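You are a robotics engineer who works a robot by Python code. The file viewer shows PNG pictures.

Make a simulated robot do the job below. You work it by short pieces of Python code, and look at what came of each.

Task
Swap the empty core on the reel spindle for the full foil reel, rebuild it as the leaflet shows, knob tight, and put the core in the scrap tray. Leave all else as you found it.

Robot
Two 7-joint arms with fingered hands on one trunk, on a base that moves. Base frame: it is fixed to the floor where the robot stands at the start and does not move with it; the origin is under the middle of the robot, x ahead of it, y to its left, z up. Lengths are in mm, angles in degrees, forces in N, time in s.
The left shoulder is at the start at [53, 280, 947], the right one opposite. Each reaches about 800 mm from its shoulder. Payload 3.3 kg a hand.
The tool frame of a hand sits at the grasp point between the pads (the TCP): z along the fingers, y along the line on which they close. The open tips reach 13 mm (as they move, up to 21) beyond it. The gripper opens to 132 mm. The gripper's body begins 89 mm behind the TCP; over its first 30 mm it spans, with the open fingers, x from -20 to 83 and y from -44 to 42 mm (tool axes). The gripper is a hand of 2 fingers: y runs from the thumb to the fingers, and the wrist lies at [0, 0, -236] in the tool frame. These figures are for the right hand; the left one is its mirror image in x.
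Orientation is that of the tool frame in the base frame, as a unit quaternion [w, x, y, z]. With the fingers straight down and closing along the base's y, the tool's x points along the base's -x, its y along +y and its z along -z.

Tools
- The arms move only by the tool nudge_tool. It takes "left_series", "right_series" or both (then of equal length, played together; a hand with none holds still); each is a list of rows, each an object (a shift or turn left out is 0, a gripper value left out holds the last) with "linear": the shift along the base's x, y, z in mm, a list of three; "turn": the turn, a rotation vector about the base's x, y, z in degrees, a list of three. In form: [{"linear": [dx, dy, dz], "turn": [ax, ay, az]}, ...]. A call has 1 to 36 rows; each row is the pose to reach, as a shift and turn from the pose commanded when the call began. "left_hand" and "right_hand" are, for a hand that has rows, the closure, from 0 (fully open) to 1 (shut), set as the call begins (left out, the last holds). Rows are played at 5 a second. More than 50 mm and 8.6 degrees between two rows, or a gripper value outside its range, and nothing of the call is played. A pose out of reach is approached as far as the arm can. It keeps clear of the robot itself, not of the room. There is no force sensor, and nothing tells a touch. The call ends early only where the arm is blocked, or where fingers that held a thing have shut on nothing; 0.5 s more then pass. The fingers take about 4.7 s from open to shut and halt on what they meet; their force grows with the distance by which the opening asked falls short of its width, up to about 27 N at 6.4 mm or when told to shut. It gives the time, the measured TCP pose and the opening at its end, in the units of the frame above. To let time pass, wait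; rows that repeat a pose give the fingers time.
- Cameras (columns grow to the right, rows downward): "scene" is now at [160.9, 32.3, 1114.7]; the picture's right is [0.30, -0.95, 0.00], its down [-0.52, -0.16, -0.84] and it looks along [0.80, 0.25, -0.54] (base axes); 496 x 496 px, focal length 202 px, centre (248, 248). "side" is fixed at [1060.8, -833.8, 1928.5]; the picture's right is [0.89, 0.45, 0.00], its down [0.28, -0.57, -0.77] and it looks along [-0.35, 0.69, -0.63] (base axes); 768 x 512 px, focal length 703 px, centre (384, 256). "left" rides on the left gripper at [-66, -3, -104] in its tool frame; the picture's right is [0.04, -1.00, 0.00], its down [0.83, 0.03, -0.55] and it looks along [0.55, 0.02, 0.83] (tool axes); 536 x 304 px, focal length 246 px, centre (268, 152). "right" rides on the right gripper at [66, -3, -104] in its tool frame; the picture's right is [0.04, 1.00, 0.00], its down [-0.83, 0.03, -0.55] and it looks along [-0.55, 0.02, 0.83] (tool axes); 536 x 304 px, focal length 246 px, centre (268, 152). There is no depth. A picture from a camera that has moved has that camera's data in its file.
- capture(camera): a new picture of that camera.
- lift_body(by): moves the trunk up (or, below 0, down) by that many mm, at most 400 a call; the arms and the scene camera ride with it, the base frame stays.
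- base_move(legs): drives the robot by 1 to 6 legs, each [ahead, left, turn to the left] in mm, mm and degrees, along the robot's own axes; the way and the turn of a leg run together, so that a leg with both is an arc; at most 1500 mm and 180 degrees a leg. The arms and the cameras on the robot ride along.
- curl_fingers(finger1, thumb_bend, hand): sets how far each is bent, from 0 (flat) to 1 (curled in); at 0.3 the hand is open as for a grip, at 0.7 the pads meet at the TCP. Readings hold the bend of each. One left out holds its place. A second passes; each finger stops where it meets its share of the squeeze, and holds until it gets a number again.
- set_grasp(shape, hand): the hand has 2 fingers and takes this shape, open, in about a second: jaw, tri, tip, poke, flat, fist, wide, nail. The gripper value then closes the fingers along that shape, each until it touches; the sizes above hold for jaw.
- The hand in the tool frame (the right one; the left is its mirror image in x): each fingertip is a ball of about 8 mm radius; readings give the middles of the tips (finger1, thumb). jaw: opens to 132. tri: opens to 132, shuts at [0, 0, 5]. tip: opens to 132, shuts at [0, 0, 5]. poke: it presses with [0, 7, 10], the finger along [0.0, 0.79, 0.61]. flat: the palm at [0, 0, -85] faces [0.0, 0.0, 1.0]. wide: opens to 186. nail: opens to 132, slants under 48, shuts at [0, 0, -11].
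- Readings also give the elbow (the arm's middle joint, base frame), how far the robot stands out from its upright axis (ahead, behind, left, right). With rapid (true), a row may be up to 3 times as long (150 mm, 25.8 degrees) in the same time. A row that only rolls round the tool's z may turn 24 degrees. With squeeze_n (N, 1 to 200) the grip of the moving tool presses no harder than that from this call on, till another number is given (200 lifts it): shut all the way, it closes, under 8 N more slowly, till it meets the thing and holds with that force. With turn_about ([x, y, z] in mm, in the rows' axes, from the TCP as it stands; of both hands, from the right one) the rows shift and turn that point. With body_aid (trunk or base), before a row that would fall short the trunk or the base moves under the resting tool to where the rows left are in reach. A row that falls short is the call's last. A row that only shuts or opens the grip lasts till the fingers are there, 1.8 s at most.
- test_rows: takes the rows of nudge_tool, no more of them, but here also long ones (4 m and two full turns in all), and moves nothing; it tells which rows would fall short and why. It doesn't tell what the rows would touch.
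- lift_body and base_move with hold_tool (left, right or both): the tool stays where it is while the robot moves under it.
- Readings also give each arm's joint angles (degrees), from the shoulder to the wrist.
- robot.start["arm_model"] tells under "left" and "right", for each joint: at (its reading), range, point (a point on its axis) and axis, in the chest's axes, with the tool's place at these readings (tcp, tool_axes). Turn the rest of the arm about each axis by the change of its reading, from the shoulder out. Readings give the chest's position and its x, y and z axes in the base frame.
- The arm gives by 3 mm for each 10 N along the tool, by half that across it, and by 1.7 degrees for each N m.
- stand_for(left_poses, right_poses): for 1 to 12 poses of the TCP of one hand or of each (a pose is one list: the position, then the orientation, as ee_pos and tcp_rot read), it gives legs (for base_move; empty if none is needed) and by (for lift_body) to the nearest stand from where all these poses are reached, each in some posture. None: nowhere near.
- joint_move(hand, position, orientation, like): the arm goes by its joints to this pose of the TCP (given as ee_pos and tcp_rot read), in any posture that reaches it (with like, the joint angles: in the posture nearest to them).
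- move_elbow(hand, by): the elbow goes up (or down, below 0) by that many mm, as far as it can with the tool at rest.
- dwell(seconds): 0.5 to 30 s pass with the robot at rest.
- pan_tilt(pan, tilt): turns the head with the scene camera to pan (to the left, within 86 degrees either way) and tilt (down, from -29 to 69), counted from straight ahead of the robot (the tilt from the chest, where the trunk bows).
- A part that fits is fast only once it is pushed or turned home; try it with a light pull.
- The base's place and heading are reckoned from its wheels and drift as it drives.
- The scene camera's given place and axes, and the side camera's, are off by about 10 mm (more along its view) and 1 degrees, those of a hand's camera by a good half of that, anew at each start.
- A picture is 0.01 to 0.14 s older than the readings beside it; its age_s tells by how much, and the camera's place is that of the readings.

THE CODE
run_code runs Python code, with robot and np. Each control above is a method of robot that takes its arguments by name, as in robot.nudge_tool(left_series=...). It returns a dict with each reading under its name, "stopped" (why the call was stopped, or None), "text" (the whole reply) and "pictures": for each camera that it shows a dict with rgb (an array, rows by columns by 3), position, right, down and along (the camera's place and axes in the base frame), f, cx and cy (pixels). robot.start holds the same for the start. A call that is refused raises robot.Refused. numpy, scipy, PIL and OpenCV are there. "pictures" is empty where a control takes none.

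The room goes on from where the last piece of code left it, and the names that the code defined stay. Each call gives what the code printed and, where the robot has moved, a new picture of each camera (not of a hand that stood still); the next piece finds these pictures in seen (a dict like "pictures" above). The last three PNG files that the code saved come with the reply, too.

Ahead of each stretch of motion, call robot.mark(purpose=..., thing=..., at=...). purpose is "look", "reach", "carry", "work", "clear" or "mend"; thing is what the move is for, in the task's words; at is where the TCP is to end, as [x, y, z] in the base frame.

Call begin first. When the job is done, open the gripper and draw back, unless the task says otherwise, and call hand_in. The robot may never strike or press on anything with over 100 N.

Request:
begin()

```text
The code runs in /workdir/runs/start0.
time_s: 0.0
left_ee_pos: [197.6, 204.7, 936.8]
left_tcp_rot: [0.0, -0.001, 1.0, -0.001]
left_width: 131.7
left_shape: jaw
left_bend: [0.3, 0.3]
left_fingertips: [[0.1, 74.2, 4.8], [0.3, -75.0, 5.2]]
left_joint angles: [4.8, 145.8, 72.7, 131.8, -55.3, 72.8, -68.8]
left_elbow: [81.4, 425.0, 1199.7]
right_ee_pos: [279.9, 52.3, 1000.6]
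right_tcp_rot: [-0.001, 0.0, 1.0, 0.0]
right_width: 131.9
right_shape: jaw
right_bend: [0.3, 0.3]
right_fingertips: [[-0.2, 74.0, 5.1], [-0.2, -74.0, 4.5]]
right_joint angles: [163.2, -18.9, -127.5, 54.4, 63.0, 101.2, -153.3]
right_elbow: [185.8, -164.5, 1179.8]
trunk travel left (down, up): [-231.0, 530.0]
robot x, y, heading: [-0.3, -2.1, 0.0]
stands out: [359.0, 280.0, 489.0, 345.0]
chest position: [36.6, 0.9, 947.3]
chest axes: [[0.9865, -0.0002, -0.1635], [0.0, 1.0, -0.0015], [0.1635, 0.0015, 0.9865]]
head pan, tilt: [17.5, 32.7]
at 0 s; pictures: scene, right, left, side
```

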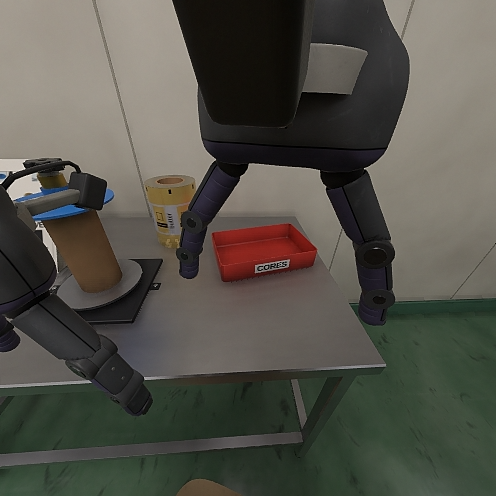

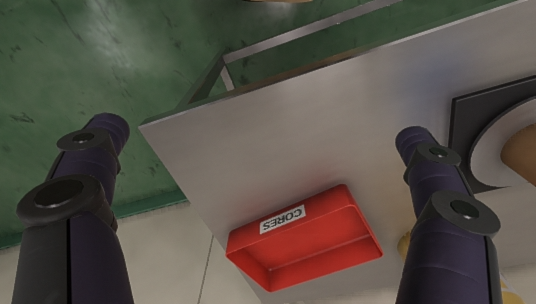

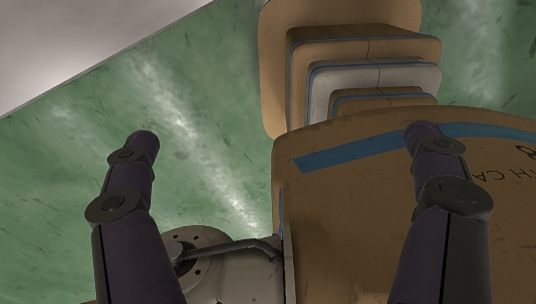

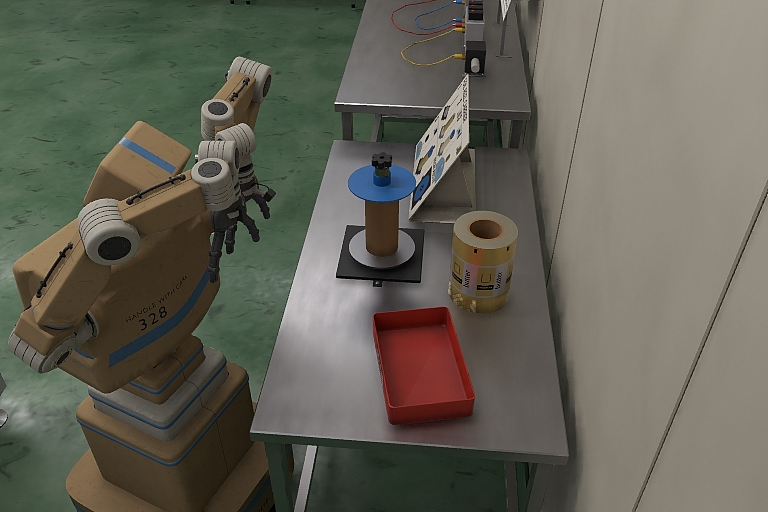

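```python
from PIL import Image
import cv2
S=robot.start
print(S.keys())
print(S['arm_model'])
for k,v in S['pictures'].items():
    print(k,{a:(b if a!='rgb' else b.shape) for a,b in v.items()})
def crop(p,box,scale,name):
    im=Image.fromarray(np.asarray(p['rgb']).astype(np.uint8)).crop(box)
    im=im.resize((int(im.width*scale),int(im.height*scale)),Image.BICUBIC); im.save(name)
crop(S['pictures']['side'],(320,60,540,320),4.5,'a.png')
crop(S['pictures']['scene'],(0,130,248,330),4.5,'b.png')
```

```text
dict_keys(['stopped', 'text', 'time_s', 'left_ee_pos', 'left_tcp_rot', 'left_width', 'left_shape', 'left_bend', 'left_fingertips', 'left_joint angles', 'left_elbow', 'right_ee_pos', 'right_tcp_rot', 'right_width', 'right_shape', 'right_bend', 'right_fingertips', 'right_joint angles', 'right_elbow', 'trunk travel left (down, up)', 'robot x, y, heading', 'stands out', 'chest position', 'chest axes', 'head pan, tilt', 'pictures', 'arm_model'])
{'left': {'at': [4.76, 145.8, 72.69, 131.76, -55.29, 72.8, -68.75], 'range': [[-66.0, 170.0], [-23.0, 147.0], [-147.0, 147.0], [2.0, 144.0], [-84.0, 84.0], [-115.0, 115.0], [-172.0, 172.0]], 'point': [[17.1, 212.8, 0.9], [17.1, 278.8, 1.0], [10.9, 327.8, 73.1], [3.5, 419.8, 257.0], [53.1, 226.0, 258.8], [118.8, 201.5, 248.5], [127.8, 201.6, 194.3]], 'axis': [[0.0002, -1.0, -0.0015], [0.9963, 0.0001, 0.0858], [0.0711, -0.5609, -0.8248], [0.9655, 0.2465, -0.0844], [-0.1139, 0.108, -0.9876], [0.3572, 0.9321, 0.0607], [-0.1653, -0.0009, 0.9862]], 'slides': [False, False, False, False, False, False, False], 'tcp': [157.8, 201.8, 15.4], 'tool_axes': [[-0.9862, 0.0, -0.1653], [-0.0002, 1.0, 0.0009], [0.1653, 0.0009, -0.9862]]}, 'right': {'at': [163.2, -18.86, -127.54, 54.43, 62.98, 101.16, -153.3], 'range': [[-66.0, 170.0], [-23.0, 147.0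], [-147.0, 147.0], [2.0, 144.0], [-84.0, 84.0], [-115.0, 115.0], [-172.0, 172.0]], 'point': [[17.2, -215.6, 0.3], [17.2, -281.6, 0.2], [40.9, -253.5, 79.4], [110.6, -166.6, 252.5], [221.8, -13.5, 317.3], [188.7, 48.6, 325.8], [197.8, 48.7, 271.5]], 'axis': [[0.0002, -1.0, -0.0015], [0.9581, 0.0006, -0.2863], [0.2709, 0.322, 0.9072], [-0.8162, 0.5764, 0.0391], [-0.0765, -0.1749, 0.9816], [-0.8809, -0.4493, -0.1487], [0.1654, 0.0021, -0.9862]], 'slides': [False, False, False, False, False, False, False], 'tcp': [227.8, 49.0, 92.7], 'tool_axes': [[-0.9862, 0.0001, -0.1654], [-0.0002, 1.0, 0.0021], [0.1654, 0.0021, -0.9862]]}}
scene {'position': array([ 160.9,   32.3, 1114.7]), 'right': array([ 3.013e-01, -9.535e-01,  5.000e-04]), 'down': array([-0.5174, -0.164 , -0.8399]), 'along': array([ 0.8009,  0.2528, -0.5428]), 'f': 201.7, 'cx': 248.0, 'cy': 248.0, 'age_s': 0.044, 'rgb': (496, 496, 3)}
right {'position': array([ 213. ,   49.4, 1105.5]), 'right': array([-4.400e-02,  9.991e-01, -5.000e-04]), 'down': array([0.8325, 0.0369, 0.5528]), 'along': array([ 0.5523,  0.0239, -0.8333]), 'f': 245.6, 'cx': 268.0, 'cy': 152.0, 'age_s': 0.015, 'rgb': (304, 536, 3)}
left {'position': array([ 263.6,  202.8, 1041.1]), 'right': array([-0.042 , -0.9991,  0.004 ]), 'down': array([-0.8324,  0.0371,  0.5529]), 'along': array([-0.5526,  0.02  , -0.8332]), 'f': 245.6, 'cx': 268.0, 'cy': 152.0, 'age_s': 0.021, 'rgb': (304, 536, 3)}
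side {'position': array([1060.8, -833.8, 1928.5]), 'right': array([0.8932, 0.4496, 0.    ]), 'down': array([ 0.2848, -0.5659, -0.7737]), 'along': array([-0.3479,  0.6911, -0.6335]), 'f': 703.4, 'cx': 384.0, 'cy': 256.0, 'age_s': 0.032, 'rgb': (512, 768, 3)}
at 0 s; pictures: a.png, b.png
```

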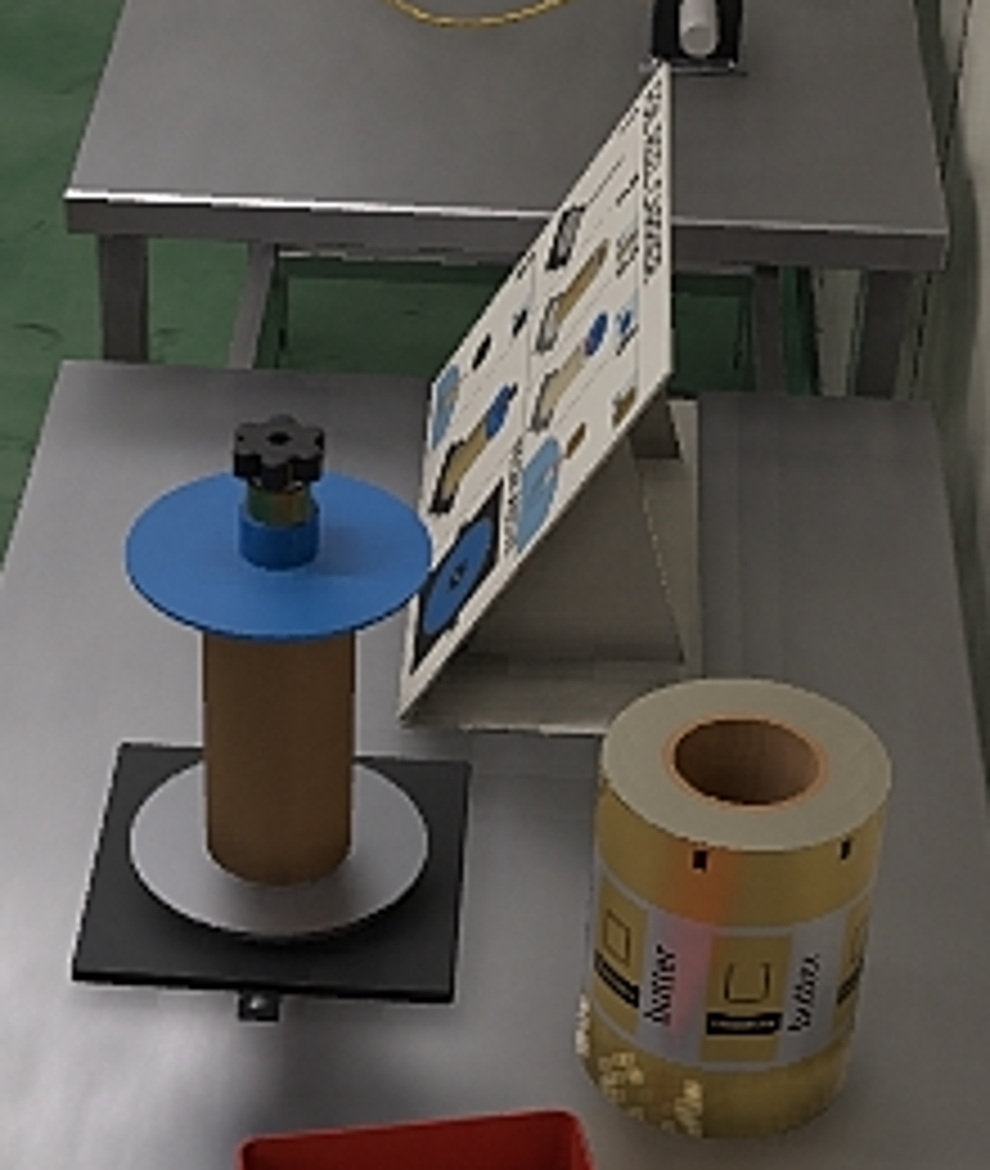

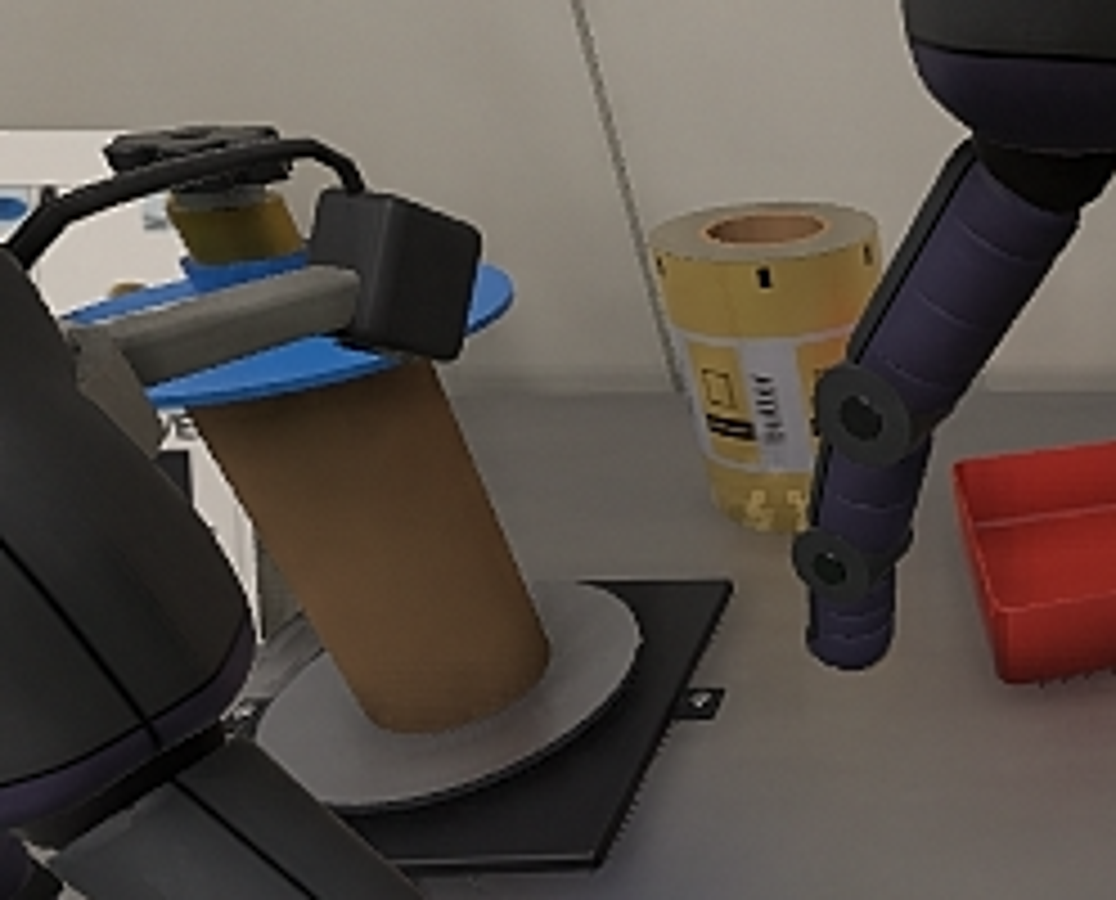

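```python
def ray(p,u,v):
    d=np.array(p['along'])+np.array(p['right'])*(u-p['cx'])/p['f']+np.array(p['down'])*(v-p['cy'])/p['f']
    return np.array(p['position'],float),d/np.linalg.norm(d)
def tri(*obs):
    A=np.zeros((3,3));b=np.zeros(3);rs=[]
    for p,u,v in obs:
        o,d=ray(p,u,v);M=np.eye(3)-np.outer(d,d);A+=M;b+=M@o;rs.append((o,M))
    x=np.linalg.solve(A,b)
    return x.round(1),[round(float(np.linalg.norm(M@(x-o))),1) for o,M in rs]
def onz(p,u,v,z):
    o,d=ray(p,u,v);return (o+d*(z-o[2])/d[2]).round(1)
def proj(p,X):
    X=np.asarray(X,float)-p['position']
    z=X@p['along'];return np.stack([p['cx']+p['f']*(X@p['right'])/z,p['cy']+p['f']*(X@p['down'])/z],-1)
P0=S['pictures'];sc,sd,rc,lc=P0['scene'],P0['side'],P0['right'],P0['left']
print('table corner',tri((sc,386,366),(sd,251,432),(rc,139,125)))
print('table far corner',tri((sc,295,217),(sd,568,456)))
print('knob top',tri((sc,43,161),(sd,382,157)))
print('reel top',tri((sc,170,180.5),(sd,486,229)))
print('plate corner',tri((sc,133,320),(sd,336.5,276),(rc,453,98)))
print('plate corner2',tri((sc,163,259),(sd,421,281)))
print('tray corners',tri((sc,220,266),(sd,374,313),(rc,344,185)),tri((sc,317,250),(sd,389,407)))
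```

```text
table corner (array([ 417.7, -158.1,  731.3]), [8.0, 3.7, 4.3])
table far corner (array([1015.6,   77.5,  738.4]), [6.5, 6.5])
knob top (array([ 402.2,  461.6, 1050.4]), [4.7, 4.7])
reel top (array([685. , 440.3, 949. ]), [7.5, 7.5])
plate corner (array([341.1, 332.1, 756.1]), [11.6, 9.2, 4.9])
plate corner2 (array([543.3, 408.2, 759.4]), [9.2, 9.2])
tray corners (array([506.4, 206.9, 792.5]), [20.0, 4.0, 22.5]) (array([666.4, -16.4, 799.7]), [7.7, 7.7])
at 0 s; pictures: none, as the robot has not moved
```

```python
def avgcap(cam,n=6):
    ps=[robot.capture(camera=cam)['pictures'][cam] for i in range(n)]
    p=dict(ps[-1]);p['rgb']=np.mean([q['rgb'].astype(float) for q in ps],0).clip(0,255).astype(np.uint8);return p
sd=avgcap('side',4)
sd0=sd
src=np.float32([[320+668/4.5,60+62/4.5],[320+672/4.5,60+375/4.5],[320+400/4.5,60+718/4.5],[320+432/4.5,60+382/4.5]])-0.5
H=cv2.getPerspectiveTransform(src,np.float32([[0,0],[1000,0],[1000,750],[0,750]]))
Image.fromarray(cv2.warpPerspective(sd['rgb'],H,(1000,750),flags=cv2.INTER_CUBIC)).save('a.png')
for u,v in [(251,432),(568,456),(334,141),(527,149)]: print(onz(sd,u,v,735))
print('leaflet',onz(sd,*src[2],737),onz(sd,*src[3],737))
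crop(sd,(0,40,330,512),2.2,'b.png')
crop(sd,(335,140,435,300),7,'c.png')
```

```text
[ 417.9 -163.5  735. ]
[1014.3   72.1  735. ]
[-17.2 935.6 735. ]
[ 575.7 1176.   735. ]
leaflet [393.8 646.2 737. ] [ 237.1 1034.9  737. ]
at 0 s; pictures: a.png, b.png, c.png
```

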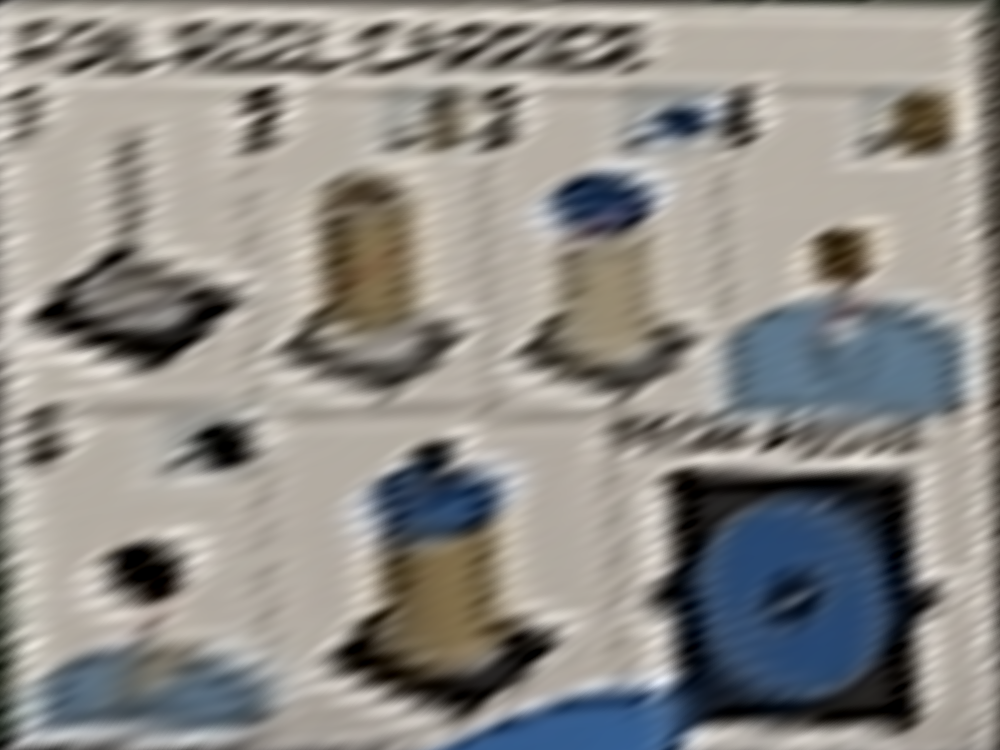

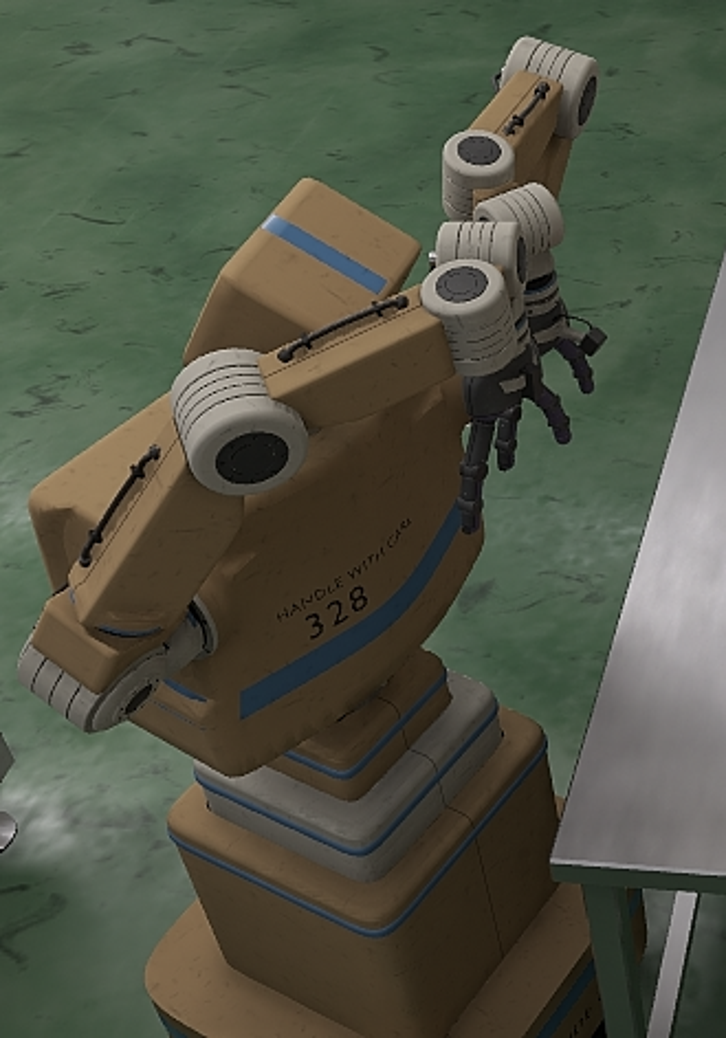

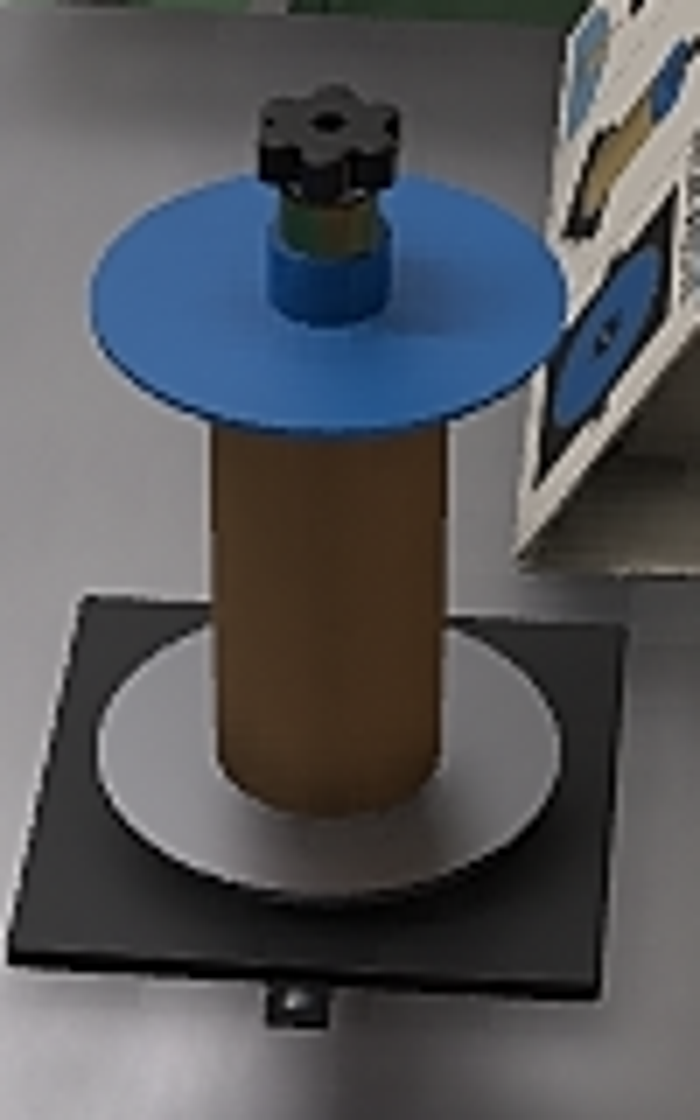

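```python
from scipy.spatial.transform import Rotation as Ro
from scipy.optimize import least_squares
AM=S['arm_model']
def fk(h,q,pts=False):
    m=AM[h];R=np.eye(3);t=np.zeros(3);P=[]
    for i in range(7):
        a=np.array(m['axis'][i]);p=np.array(m['point'][i]);P.append(R@p+t)
        Ri=Ro.from_rotvec(a/np.linalg.norm(a)*np.radians(q[i]-m['at'][i])).as_matrix()
        t=t+R@(p-Ri@p);R=R@Ri
    T=R@np.array(m['tool_axes']).T
    return (R@np.array(m['tcp'])+t,T,np.array(P)) if pts else (R@np.array(m['tcp'])+t,T)
def chest(r): return np.array(r['chest position']),np.array(r['chest axes']).T
c,C=chest(S)
for h in('left','right'):
    p,T=fk(h,S[h+'_joint angles']);print(c+C@p,(C@T).round(3))
    p,T,P=fk(h,[0,0,0,0,0,0,0],True);print(p.round(),T.round(2),P.round())
def q2R(q): return Ro.from_quat([q[1],q[2],q[3],q[0]]).as_matrix()
def R2q(R):
    x,y,z,w=Ro.from_matrix(R).as_quat();return [float(w),float(x),float(y),float(z)]
def Rz(a): return Ro.from_euler('z',a,degrees=True).as_matrix()
D0=np.diag([-1.,1,-1])
def down(yaw): return Rz(yaw)@D0
def pose(p,R): return [float(x) for x in p]+R2q(R)
print(robot.stand_for(right_poses=[pose([402,462,1045],down(0)),pose([402,462,1230],down(0)),pose([685,440,900],down(0)),pose([640,120,900],down(0))])['text'])
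print(robot.stand_for(right_poses=[pose([402,462,1045],down(0)),pose([402,462,1230],down(0)),pose([685,440,900],down(0)),pose([640,120,900],down(0))],left_poses=[pose([402,462,1045],down(0)),pose([220,680,750],down(0))])['text'])
```

```text
[194.71041195 202.84757605 936.33990591] [[-1.     0.001  0.002]
 [ 0.001  1.     0.   ]
 [-0.002  0.    -1.   ]]
[  19.  280. -795.] [[-0.  1.  0.]
 [ 1.  0.  0.]
 [ 0.  0. -1.]] [[  17.  213.    1.]
 [  17.  279.    1.]
 [  17.  279.  -86.]
 [  46.  279. -290.]
 [  18.  280. -488.]
 [  19.  280. -559.]
 [  19.  280. -614.]]
[ 276.33537265   50.12776128 1001.38513801] [[-1.    -0.001  0.002]
 [-0.001  1.     0.   ]
 [-0.002  0.    -1.   ]]
[  19. -280. -796.] [[-0.  1.  0.]
 [ 1.  0.  0.]
 [ 0.  0. -1.]] [[  17. -216.    0.]
 [  17. -282.    0.]
 [  17. -281.  -87.]
 [  46. -281. -291.]
 [  19. -281. -489.]
 [  19. -281. -560.]
 [  19. -281. -615.]]
legs: [[0.0, 150.0, 0.0], [0.0, 0.0, 90.0]]
by: 200.0
legs: None
by: None
at 0 s; pictures: scene, side
```

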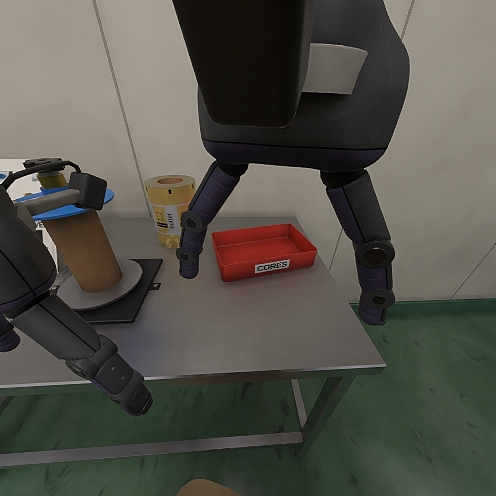

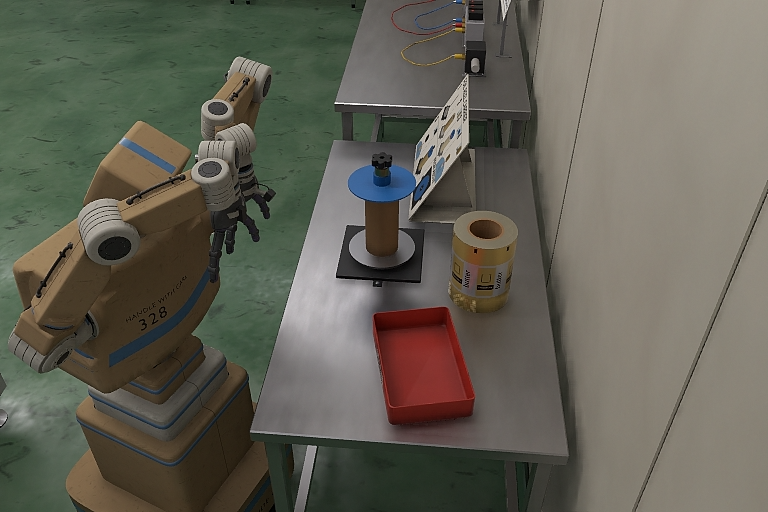

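```python
def s7(x,y): return 335+x/7,140+y/7
pc=[onz(sd,*s7(*p),747) for p in [(8,950),(600,985),(627,627),(82,597)]]
print(pc,np.mean(pc,0),[np.linalg.norm(pc[i]-pc[i-1]) for i in range(4)])
ax=np.mean(pc,0)[:2]
def hgt(p,u,v,xy):
    o,d=ray(p,u,v);t=((np.array(xy)-o[:2])@d[:2])/(d[:2]@d[:2]);X=o+t*d;return X.round(1),((X-o)@p['along'])/p['f']
for n,pt,w in [('knob top',(327,122),142),('disc',(328,297),474),('low flange',(329,748),462),('hub top',(328,232),122),('core top',(328,420),236),('spacer',(328,200),98)]:
    X,s=hgt(sd,*s7(*pt),ax);print(n,X,round(w/7*s,1))
def s45(x,y): return 320+x/4.5,60+y/4.5
b=onz(sd,*s45(720,1137),735);print('reel bottom front',b)
o,d=ray(sd,*s45(720,1137));rxy=b[:2]+74*d[:2]/np.linalg.norm(d[:2]);print(rxy,hgt(sd,*s45(747,762),rxy))
for u,v in [(374,313),(448,307),(475,401),(388,408)]: print(onz(sd,u,v,790))
crop(sc,(150,100,420,340),4,'a.png')
```

```text
[array([338.2, 328.7, 747. ]), array([539.9, 408.5, 747. ]), array([460.5, 609.4, 747. ]), array([257.6, 529.5, 747. ])] [399.05  469.025 747.   ] [np.float64(216.37236422426963), np.float64(216.91226336931712), np.float64(216.0212258089468), np.float64(218.0651737439979)]
knob top [ 398.9  468.9 1038.9] 48.9
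disc [399.  469.  967.2] 167.5
low flange [399.  469.  763.5] 175.3
hub top [399.1 469.  994.3] 42.7
core top [398.9 469.  914.5] 85.0
spacer [ 399.1  469.1 1007.4] 34.1
reel bottom front [712.5 378.6 735. ]
[692.06936196 449.72375854] (array([683.4, 447.2, 933.4]), np.float64(2.341421661452692))
[508.8 210.9 790. ]
[654.7 307.  790. ]
[811.5  74.4 790. ]
[660.9 -21.4 790. ]
at 0 s; pictures: a.png
```

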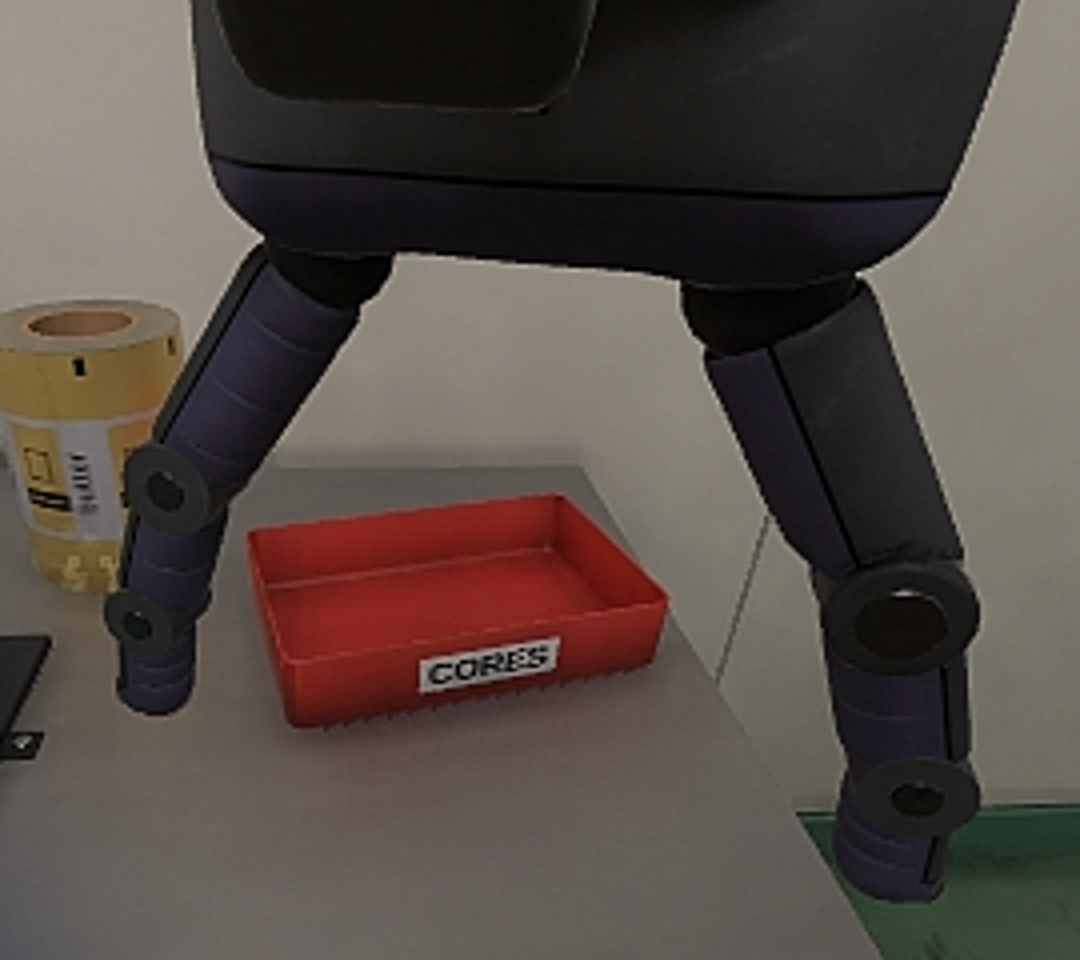

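```python
import time
def rv(a,t):
    K=np.array([[0,-a[2],a[1]],[a[2],0,-a[0]],[-a[1],a[0],0]]);return np.eye(3)+np.sin(t)*K+(1-np.cos(t))*K@K
AMn={h:{k:np.array(v,float) for k,v in AM[h].items()} for h in AM}
for h in AMn: AMn[h]['axis']/=np.linalg.norm(AMn[h]['axis'],axis=1)[:,None]
def fkj(h,q):
    m=AMn[h];R=np.eye(3);t=np.zeros(3);P=[];A=[]
    for i in range(7):
        a=m['axis'][i];p=m['point'][i];P.append(R@p+t);A.append(R@a)
        Ri=rv(a,np.radians(q[i]-m['at'][i]));t=t+R@(p-Ri@p);R=R@Ri
    x=R@m['tcp']+t;P=np.array(P);A=np.array(A)
    J=np.vstack([np.cross(A,x-P).T,300*A.T])
    return x,R@m['tool_axes'].T,P,J
def ik(h,p,R,q0,it=60,center=0.05,free7=False):
    lo,hi=AMn[h]['range'].T.copy();q=np.array(q0,float)
    if free7: lo[6]=-1e4;hi[6]=1e4
    for k in range(it):
        x,T,P,J=fkj(h,q);e=np.r_[p-x,300*Ro.from_matrix(R@T.T).as_rotvec()]
        n=np.linalg.norm(e)
        if n<0.3 and (k>15 or center==0): break
        if n>80: e=e*80/n
        W=np.ones(7)
        for rep in range(2):
            Jw=J*W;Ji=Jw.T@np.linalg.inv(Jw@Jw.T+100*np.eye(6))
            g=(np.exp(-(q-lo)/15)-np.exp(-(hi-q)/15))*center*4*(k<it-15)*W
            dq=np.degrees(Ji@e+(np.eye(7)-Ji@Jw)@g)
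            bad=((q+dq<lo)|(q+dq>hi))
            if not bad.any():break
            W[bad]=0
        q=np.clip(q+dq,lo,hi)
    return q,n,np.minimum(q-lo,hi-q)[:6].min()
def tilt(yaw,az,a): # hand down with yaw, fingers leaned by a toward azimuth az
    return Ro.from_rotvec(np.radians(a)*np.array([np.sin(np.radians(az)),-np.cos(np.radians(az)),0])).as_matrix()@down(yaw)
TO=np.array([418,-163.]);th=np.radians(21.55);U=np.array([np.cos(th),np.sin(th)]);V=np.array([-np.sin(th),np.cos(th)])
def uv(u,v): return TO+u*U+v*V
def touv(p): return ((np.array(p[:2])-TO)@U).round(),((np.array(p[:2])-TO)@V).round()
def ev(u,v,hd,z,pitch=9.4,show=False,seed=[40,40,-40,80,0,60,0]):
    b=uv(u,v);Cc=Rz(hd)@Ro.from_euler('y',pitch,degrees=True).as_matrix();cc=np.r_[b,0]+Rz(hd)@[36*pitch/9.4,0,z]
    sh=cc+Cc@[17,-281,0]
    az=lambda p:np.degrees(np.arctan2(p[1]-sh[1],p[0]-sh[0]))
    L=[('knob',[399,469,1035],down(0)),('disc',[399,469,980],down(0)),('coreup',[399,469,1240],tilt(az([399,469]),az([399,469]),30)),('reelup',[399,469,1240],tilt(az([399,469]),az([399,469]),35)),('reeldown',[399,469,940],tilt(az([399,469]),az([399,469]),35)),('reel',[684,447,915],tilt(az([684,447]),az([684,447]),35)),('tray',[650,150,920],tilt(az([650,150]),az([650,150]),30)),('lay',list(uv(110,370))+[755],down(0)),('lay2',list(uv(110,200))+[755],down(0))]
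    out=[]
    for n,p,R in L:
        q,e,m=ik('right',Cc.T@(np.array(p)-cc),Cc.T@R,seed,free7=True)
        out.append(round(m if e<2 else -e))
        if show: print(n,q.round(),round(e,1),round(m))
    return out
t=time.time();print(ev(-300,520,60,1300,show=True),time.time()-t)
for hd in(21.5,40,60):
  for v in(450,550,650):
    for z in (1250,1350): print(hd,v,z,ev(-290,v,hd,z))
```

```text
knob [ 123.   28. -120.   95.  -70.   19.  125.] 0.0 14
disc [ 113.   29. -116.   92.  -70.   11.  122.] 0.0 14
coreup [ 156.   39. -113.  121.  -73.   15.   77.] 0.0 11
reelup [ 157.   41. -112.  127.  -73.    9.   81.] 0.1 11
reeldown [ 71.  48. -79. 123. -74. -53.  59.] 0.2 10
reel [ 55.  51. -45.  70. -49. -40.  10.] 0.0 35
tray [-39. 128. -30. 112.  -4. -28.  88.] 0.2 19
lay [ 15.  57. -42. 107. -66. -42.  82.] 0.1 18
lay2 [-35.  78. -18. 104. -29. -21.  59.] 0.0 31
[14, 14, 11, 11, 10, 35, 19, 18, 31] 0.04314279556274414
21.5 450 1250 [-115, -123, -83, -41, 6, -83, 18, 13, 10]
21.5 450 1350 [-122, -252, -86, 3, 4, -131, 37, 14, 23]
21.5 550 1250 [-152, -60, 13, 18, 18, -61, 18, 15, 8]
21.5 550 1350 [-110, -68, 15, 16, 25, -83, 37, 24, 25]
21.5 650 1250 [4, 5, 15, 15, 15, -105, 20, 11, 10]
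21.5 650 1350 [4, 2, 19, 20, 34, -69, 39, 23, 28]
40 450 1250 [0, 0, 15, 16, 17, 18, 14, 18, 10]
40 450 1350 [-27, -42, 19, 20, 34, -31, 30, 19, 25]
40 550 1250 [15, 13, 17, 18, 14, 35, 11, 13, 9]
40 550 1350 [14, 10, 17, 18, 31, 15, 32, 21, 30]
40 650 1250 [14, 13, 11, 11, 18, 32, 17, 7, 1]
40 650 1350 [14, 12, 14, 15, 27, 28, 36, 26, 33]
60 450 1250 [14, 16, 14, 14, 14, 25, 13, 12, -19]
60 450 1350 [16, 14, 15, 16, 29, 47, 11, 22, 46]
60 550 1250 [12, 13, 5, 5, 8, 21, 10, -59, 26]
60 550 1350 [16, 15, 10, 5, 23, 45, 24, 35, 43]
60 650 1250 [6, 8, 6, 7, -31, 18, 14, 5, 32]
60 650 1350 [8, 10, -11, -24, 13, 45, 28, 48, 42]
at 0 s; pictures: none, as the robot has not moved
```

```python
print('bar end',tri((sc,300,434),(rc,222,55)))
for z in(120,160,200):
    print(z,[touv(onz(sc,*p,z)) for p in[(300,434),(300,443),(0,455),(0,465)]],[touv(onz(rc,*p,z)) for p in[(222,55),(227,62),(380,0),(400,0)]])
for z in(150,200,250,300): print('base',z,onz(sd,67,487,z),onz(sd,100,440,z),onz(sd,293,460,z),onz(sd,235,511,z),onz(sc,200,479,z))
for z in(450,500,550,600): print('col',z,onz(sd,77,418,z),onz(sd,172,468,z),onz(sd,249,375,z),onz(lc,287,35,z),onz(lc,442,42,z))
crop(sd,(40,330,360,512),3.5,'a.png')
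```

```text
bar end (array([316.2, -27.4, 618.9]), [6.6, 6.6])
120 [(np.float64(75.0), np.float64(63.0)), (np.float64(50.0), np.float64(71.0)), (np.float64(93.0), np.float64(1130.0)), (np.float64(67.0), np.float64(1106.0))] [(np.float64(28.0), np.float64(38.0)), (np.float64(58.0), np.float64(45.0)), (np.float64(41.0), np.float64(624.0)), (np.float64(64.0), np.float64(688.0))]
160 [(np.float64(65.0), np.float64(72.0)), (np.float64(41.0), np.float64(79.0)), (np.float64(83.0), np.float64(1095.0)), (np.float64(58.0), np.float64(1073.0))] [(np.float64(22.0), np.float64(48.0)), (np.float64(51.0), np.float64(55.0)), (np.float64(35.0), np.float64(609.0)), (np.float64(56.0), np.float64(671.0))]
200 [(np.float64(55.0), np.float64(80.0)), (np.float64(33.0), np.float64(87.0)), (np.float64(72.0), np.float64(1061.0)), (np.float64(48.0), np.float64(1040.0))] [(np.float64(17.0), np.float64(57.0)), (np.float64(44.0), np.float64(64.0)), (np.float64(29.0), np.float64(595.0)), (np.float64(49.0), np.float64(655.0))]
base 150 [-255.5 -227.4  150. ] [-288.2  -64.6  150. ] [271.2 138.1 150. ] [216.6 -73.5 150. ] [248.5 219.4 150. ]
base 200 [-218.5 -244.4  200. ] [-250.3  -86.2  200. ] [293.4 110.8 200. ] [240.3 -94.9 200. ] [244.  209.7 200. ]
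base 250 [-181.5 -261.5  250. ] [-212.4 -107.8  250. ] [315.6  83.5 250. ] [ 264.  -116.3  250. ] [239.4 200.  250. ]
base 300 [-144.5 -278.5  300. ] [-174.4 -129.4  300. ] [337.8  56.1 300. ] [ 287.8 -137.7  300. ] [234.9 190.3 300. ]
col 450 [-163.5 -169.8  450. ] [ 154.5 -177.   450. ] [149.5 150.9 450. ] [177.7 162.4 450. ] [ 148.7 -183.5  450. ]
col 500 [-122.1 -192.2  500. ] [ 185.1 -199.2  500. ] [180.3 117.6 500. ] [185.  165.8 500. ] [ 158.4 -150.8  500. ]
col 550 [ -80.7 -214.7  550. ] [ 215.8 -221.4  550. ] [211.1  84.3 550. ] [192.2 169.2 550. ] [ 168.1 -118.1  550. ]
col 600 [ -39.3 -237.2  600. ] [ 246.4 -243.6  600. ] [242.  51. 600.] [199.5 172.6 600. ] [177.9 -85.4 600. ]
at 0 s; pictures: a.png
```

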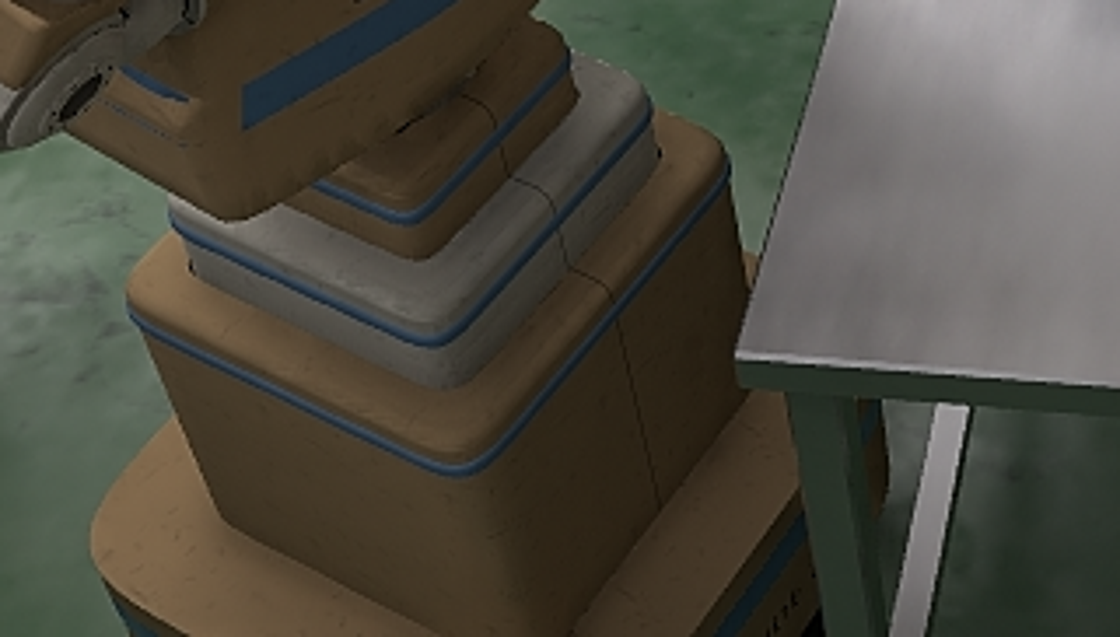

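```python
for hd in(45,52,60):
  for v in(500,550,600):
    for z in (1300,1345): print(hd,v,z,ev(-310,v,hd,z),ev(-310,v,hd,z,pitch=0.01))
ev(-310,550,52,1330,show=True)
```

```text
45 500 1300 [12, 13, 15, 16, 19, 17, 16, 10, 19] [-3, -6, 16, 18, 24, -31, 21, 11, 17]
45 500 1345 [13, 12, 17, 18, 31, -7, 30, 19, 29] [-4, -24, 18, 20, 36, -46, 33, 21, 26]
45 550 1300 [13, 14, 18, 19, 15, 30, 11, 12, 30] [10, 8, 16, 17, 20, -9, 19, 12, 16]
45 550 1345 [14, 10, 16, 16, 28, 18, 30, 21, 31] [9, 13, 18, 19, 33, -31, 33, 22, 28]
45 600 1300 [13, 14, 16, 16, 13, 39, 16, 15, 24] [11, 9, 15, 16, 17, 14, 0, 14, 43]
45 600 1345 [14, 11, 14, 15, 26, 26, 32, 24, 33] [9, 11, 17, 18, 31, -18, 40, 23, 29]
52 500 1300 [13, 14, 17, 18, 15, 40, 20, 11, 17] [11, 9, 15, 17, 20, 17, 4, 12, 29]
52 500 1345 [14, 11, 15, 16, 28, 34, 5, 21, 36] [8, 11, 17, 19, 33, -10, 33, 21, 31]
52 550 1300 [14, 14, 15, 12, 12, 39, 20, 15, 23] [11, 10, 14, 15, 16, 27, 8, 14, 39]
52 550 1345 [14, 12, 14, 15, 26, 43, 9, 25, 39] [9, 7, 16, 18, 30, 18, -76, 23, 34]
52 600 1300 [13, 12, 8, 9, 11, 38, 24, 19, 29] [11, 10, 13, 14, 13, 37, 10, 16, 32]
52 600 1345 [13, 12, 12, 12, 24, 47, 10, 29, 42] [10, 10, 15, 17, 29, 21, -18, 26, 37]
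60 500 1300 [14, 13, 11, 10, 11, 36, 20, 16, 36] [11, 11, 14, 15, 16, 40, 16, 14, 29]
60 500 1345 [14, 13, 13, 14, 25, 46, 15, 26, 49] [11, 9, 16, 17, 30, 35, 2, 24, 42]
60 550 1300 [12, 17, 7, 7, 13, 35, 19, 22, 30] [14, 11, 12, 13, 12, 39, 18, 18, 33]
60 550 1345 [14, 13, 11, 9, 24, 45, 23, 32, 44] [10, 13, 15, 16, 28, 44, 8, 28, 45]
60 600 1300 [12, 19, 8, 8, 12, 35, 19, 26, 32] [17, 9, 11, 11, 9, 38, 17, 23, 34]
60 600 1345 [19, 11, 8, 2, 20, 45, 43, 39, 41] [8, 18, 7, 11, 27, 47, 17, 34, 43]
knob [ 116.   20. -118.   83.  -70.   18.  114.] 0.0 14
disc [ 104.   21. -110.   78.  -73.    8.  109.] 0.1 11
coreup [ 147.   35. -110.  117.  -71.    9.   75.] 0.0 13
reelup [ 147.   37. -110.  123.  -71.    3.   78.] 0.0 13
reeldown [ 56.  41. -63. 112. -64. -57.  34.] 0.1 20
reel [ 65.  38. -56.  49. -40. -32.  -2.] 0.0 44
tray [-52. 123.  -5.  99. -13. -23.  79.] 0.1 14
lay [ 23.  50. -46.  92. -63. -40.  66.] 0.0 21
lay2 [-10.  65. -22.  88. -47. -22.  42.] 0.0 37
at 0 s; pictures: none, as the robot has not moved
```

```python
b=uv(-310,540);print(b)
robot.mark(purpose='reach',thing='knob',at=[float(x) for x in np.r_[b,0]+Rz(55)@[280,52,1380]])
r=robot.lift_body(by=380);print(r['text'])
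r=robot.base_move(legs=[[float(b[0]),float(b[1])+2,0],[0,0,55]]);print(r['stopped'])
r=robot.pan_tilt(pan=-25,tilt=48);print(r['text'])
```

```text
[-68.6792241  225.38554662]
time_s: 5.2
left_ee_pos: [194.2, 205.8, 1318.7]
left_tcp_rot: [0.005, 0.0, 1.0, -0.002]
left_width: 131.7
left_shape: jaw
left_bend: [0.3, 0.3]
left_fingertips: [[0.1, 74.2, 4.8], [0.3, -75.0, 5.2]]
left_joint angles: [-16.9, 146.9, 83.1, 127.3, -74.1, 67.6, -79.1]
left_elbow: [99.3, 416.1, 1576.3]
right_ee_pos: [248.8, 52.9, 1409.1]
right_tcp_rot: [0.053, -0.001, 0.999, -0.002]
right_width: 131.9
right_shape: jaw
right_bend: [0.3, 0.3]
right_fingertips: [[-0.2, 74.0, 5.1], [-0.2, -74.0, 4.5]]
right_joint angles: [159.2, -19.2, -128.0, 52.7, 61.0, 102.2, -155.7]
right_elbow: [131.9, -163.1, 1575.3]
trunk travel left (down, up): [-611.0, 150.0]
robot x, y, heading: [-0.3, -2.1, 0.0]
stands out: [299.0, 280.0, 479.0, 344.0]
chest position: [3.9, 1.2, 1328.8]
chest axes: [[1.0, 0.0, -0.0063], [0.0, 1.0, -0.0014], [0.0063, 0.0014, 1.0]]
head pan, tilt: [17.5, 32.7]
the right hand was carried 31.0 mm aside
None
time_s: 11.1
left_ee_pos: [-128.6, 502.6, 1319.4]
left_tcp_rot: [0.007, -0.467, 0.884, -0.002]
left_width: 131.7
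left_shape: jaw
left_bend: [0.3, 0.3]
left_fingertips: [[0.1, 74.2, 4.8], [0.3, -75.0, 5.2]]
left_joint angles: [-16.9, 146.6, 83.2, 127.3, -74.0, 67.6, -79.0]
left_elbow: [-355.5, 539.9, 1577.1]
right_ee_pos: [29.8, 461.6, 1408.7]
right_tcp_rot: [0.048, -0.464, 0.884, 0.023]
right_width: 131.9
right_shape: jaw
right_bend: [0.3, 0.3]
right_fingertips: [[-0.2, 74.0, 5.1], [-0.2, -74.0, 4.5]]
right_joint angles: [159.1, -19.2, -127.9, 52.6, 60.9, 102.3, -155.8]
right_elbow: [142.4, 242.6, 1571.4]
trunk travel left (down, up): [-610.0, 150.0]
robot x, y, heading: [-68.5, 227.3, 55.5]
stands out: [298.0, 294.0, 480.0, 344.0]
chest position: [-67.5, 230.7, 1327.4]
chest axes: [[0.5659, 0.8244, -0.0062], [-0.8245, 0.5659, -0.0014], [0.0023, 0.0059, 1.0]]
head pan, tilt: [-25.0, 48.1]
at 11 s; pictures: scene, right, left, side
```

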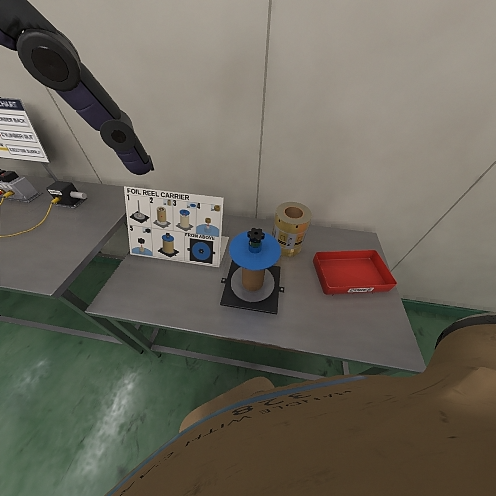

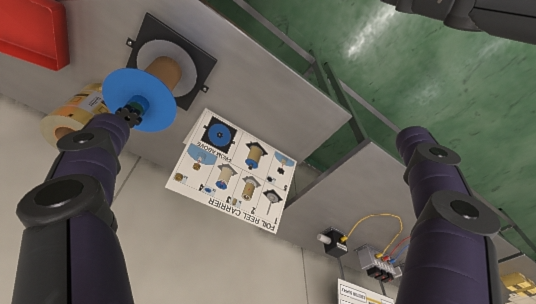

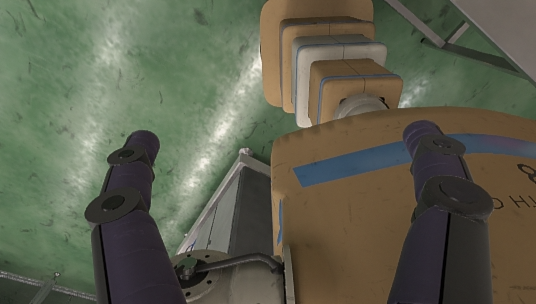

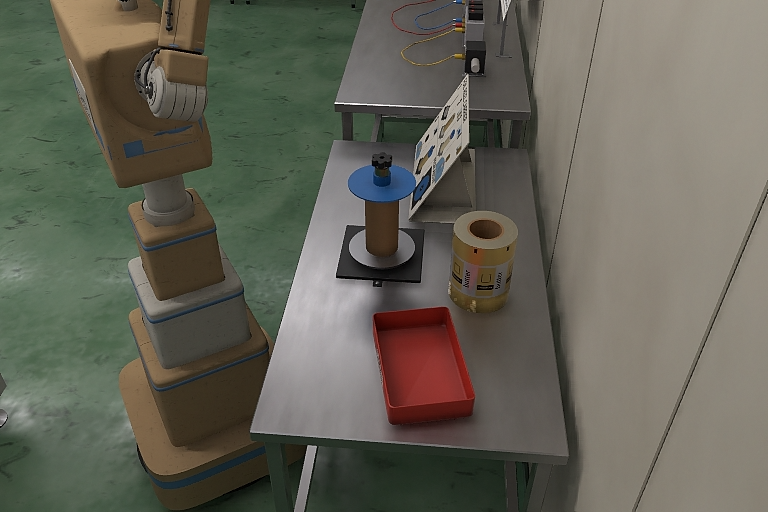

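```python
last=r
sc1=avgcap('scene',4);rc1=avgcap('right',4)
def warp(p,pts,name,sz=(1000,720)):
    H=cv2.getPerspectiveTransform(np.float32(pts)-0.5,np.float32([[0,0],[sz[0],0],sz,[0,sz[1]]]))
    Image.fromarray(cv2.warpPerspective(p['rgb'],H,sz,flags=cv2.INTER_CUBIC)).save(name)
warp(rc1,[(276,233),(165,186),(206,108),(297,161)],'a.png')
crop(sc1,(205,190,405,325),6,'b.png')
crop(rc1,(30,0,230,160),6,'c.png')
print(sc1['position'],rc1['position'])
```

```text
[  14.4  284.6 1472. ] [ -12.   394.6 1505.1]
at 11 s; pictures: a.png, b.png, c.png
```

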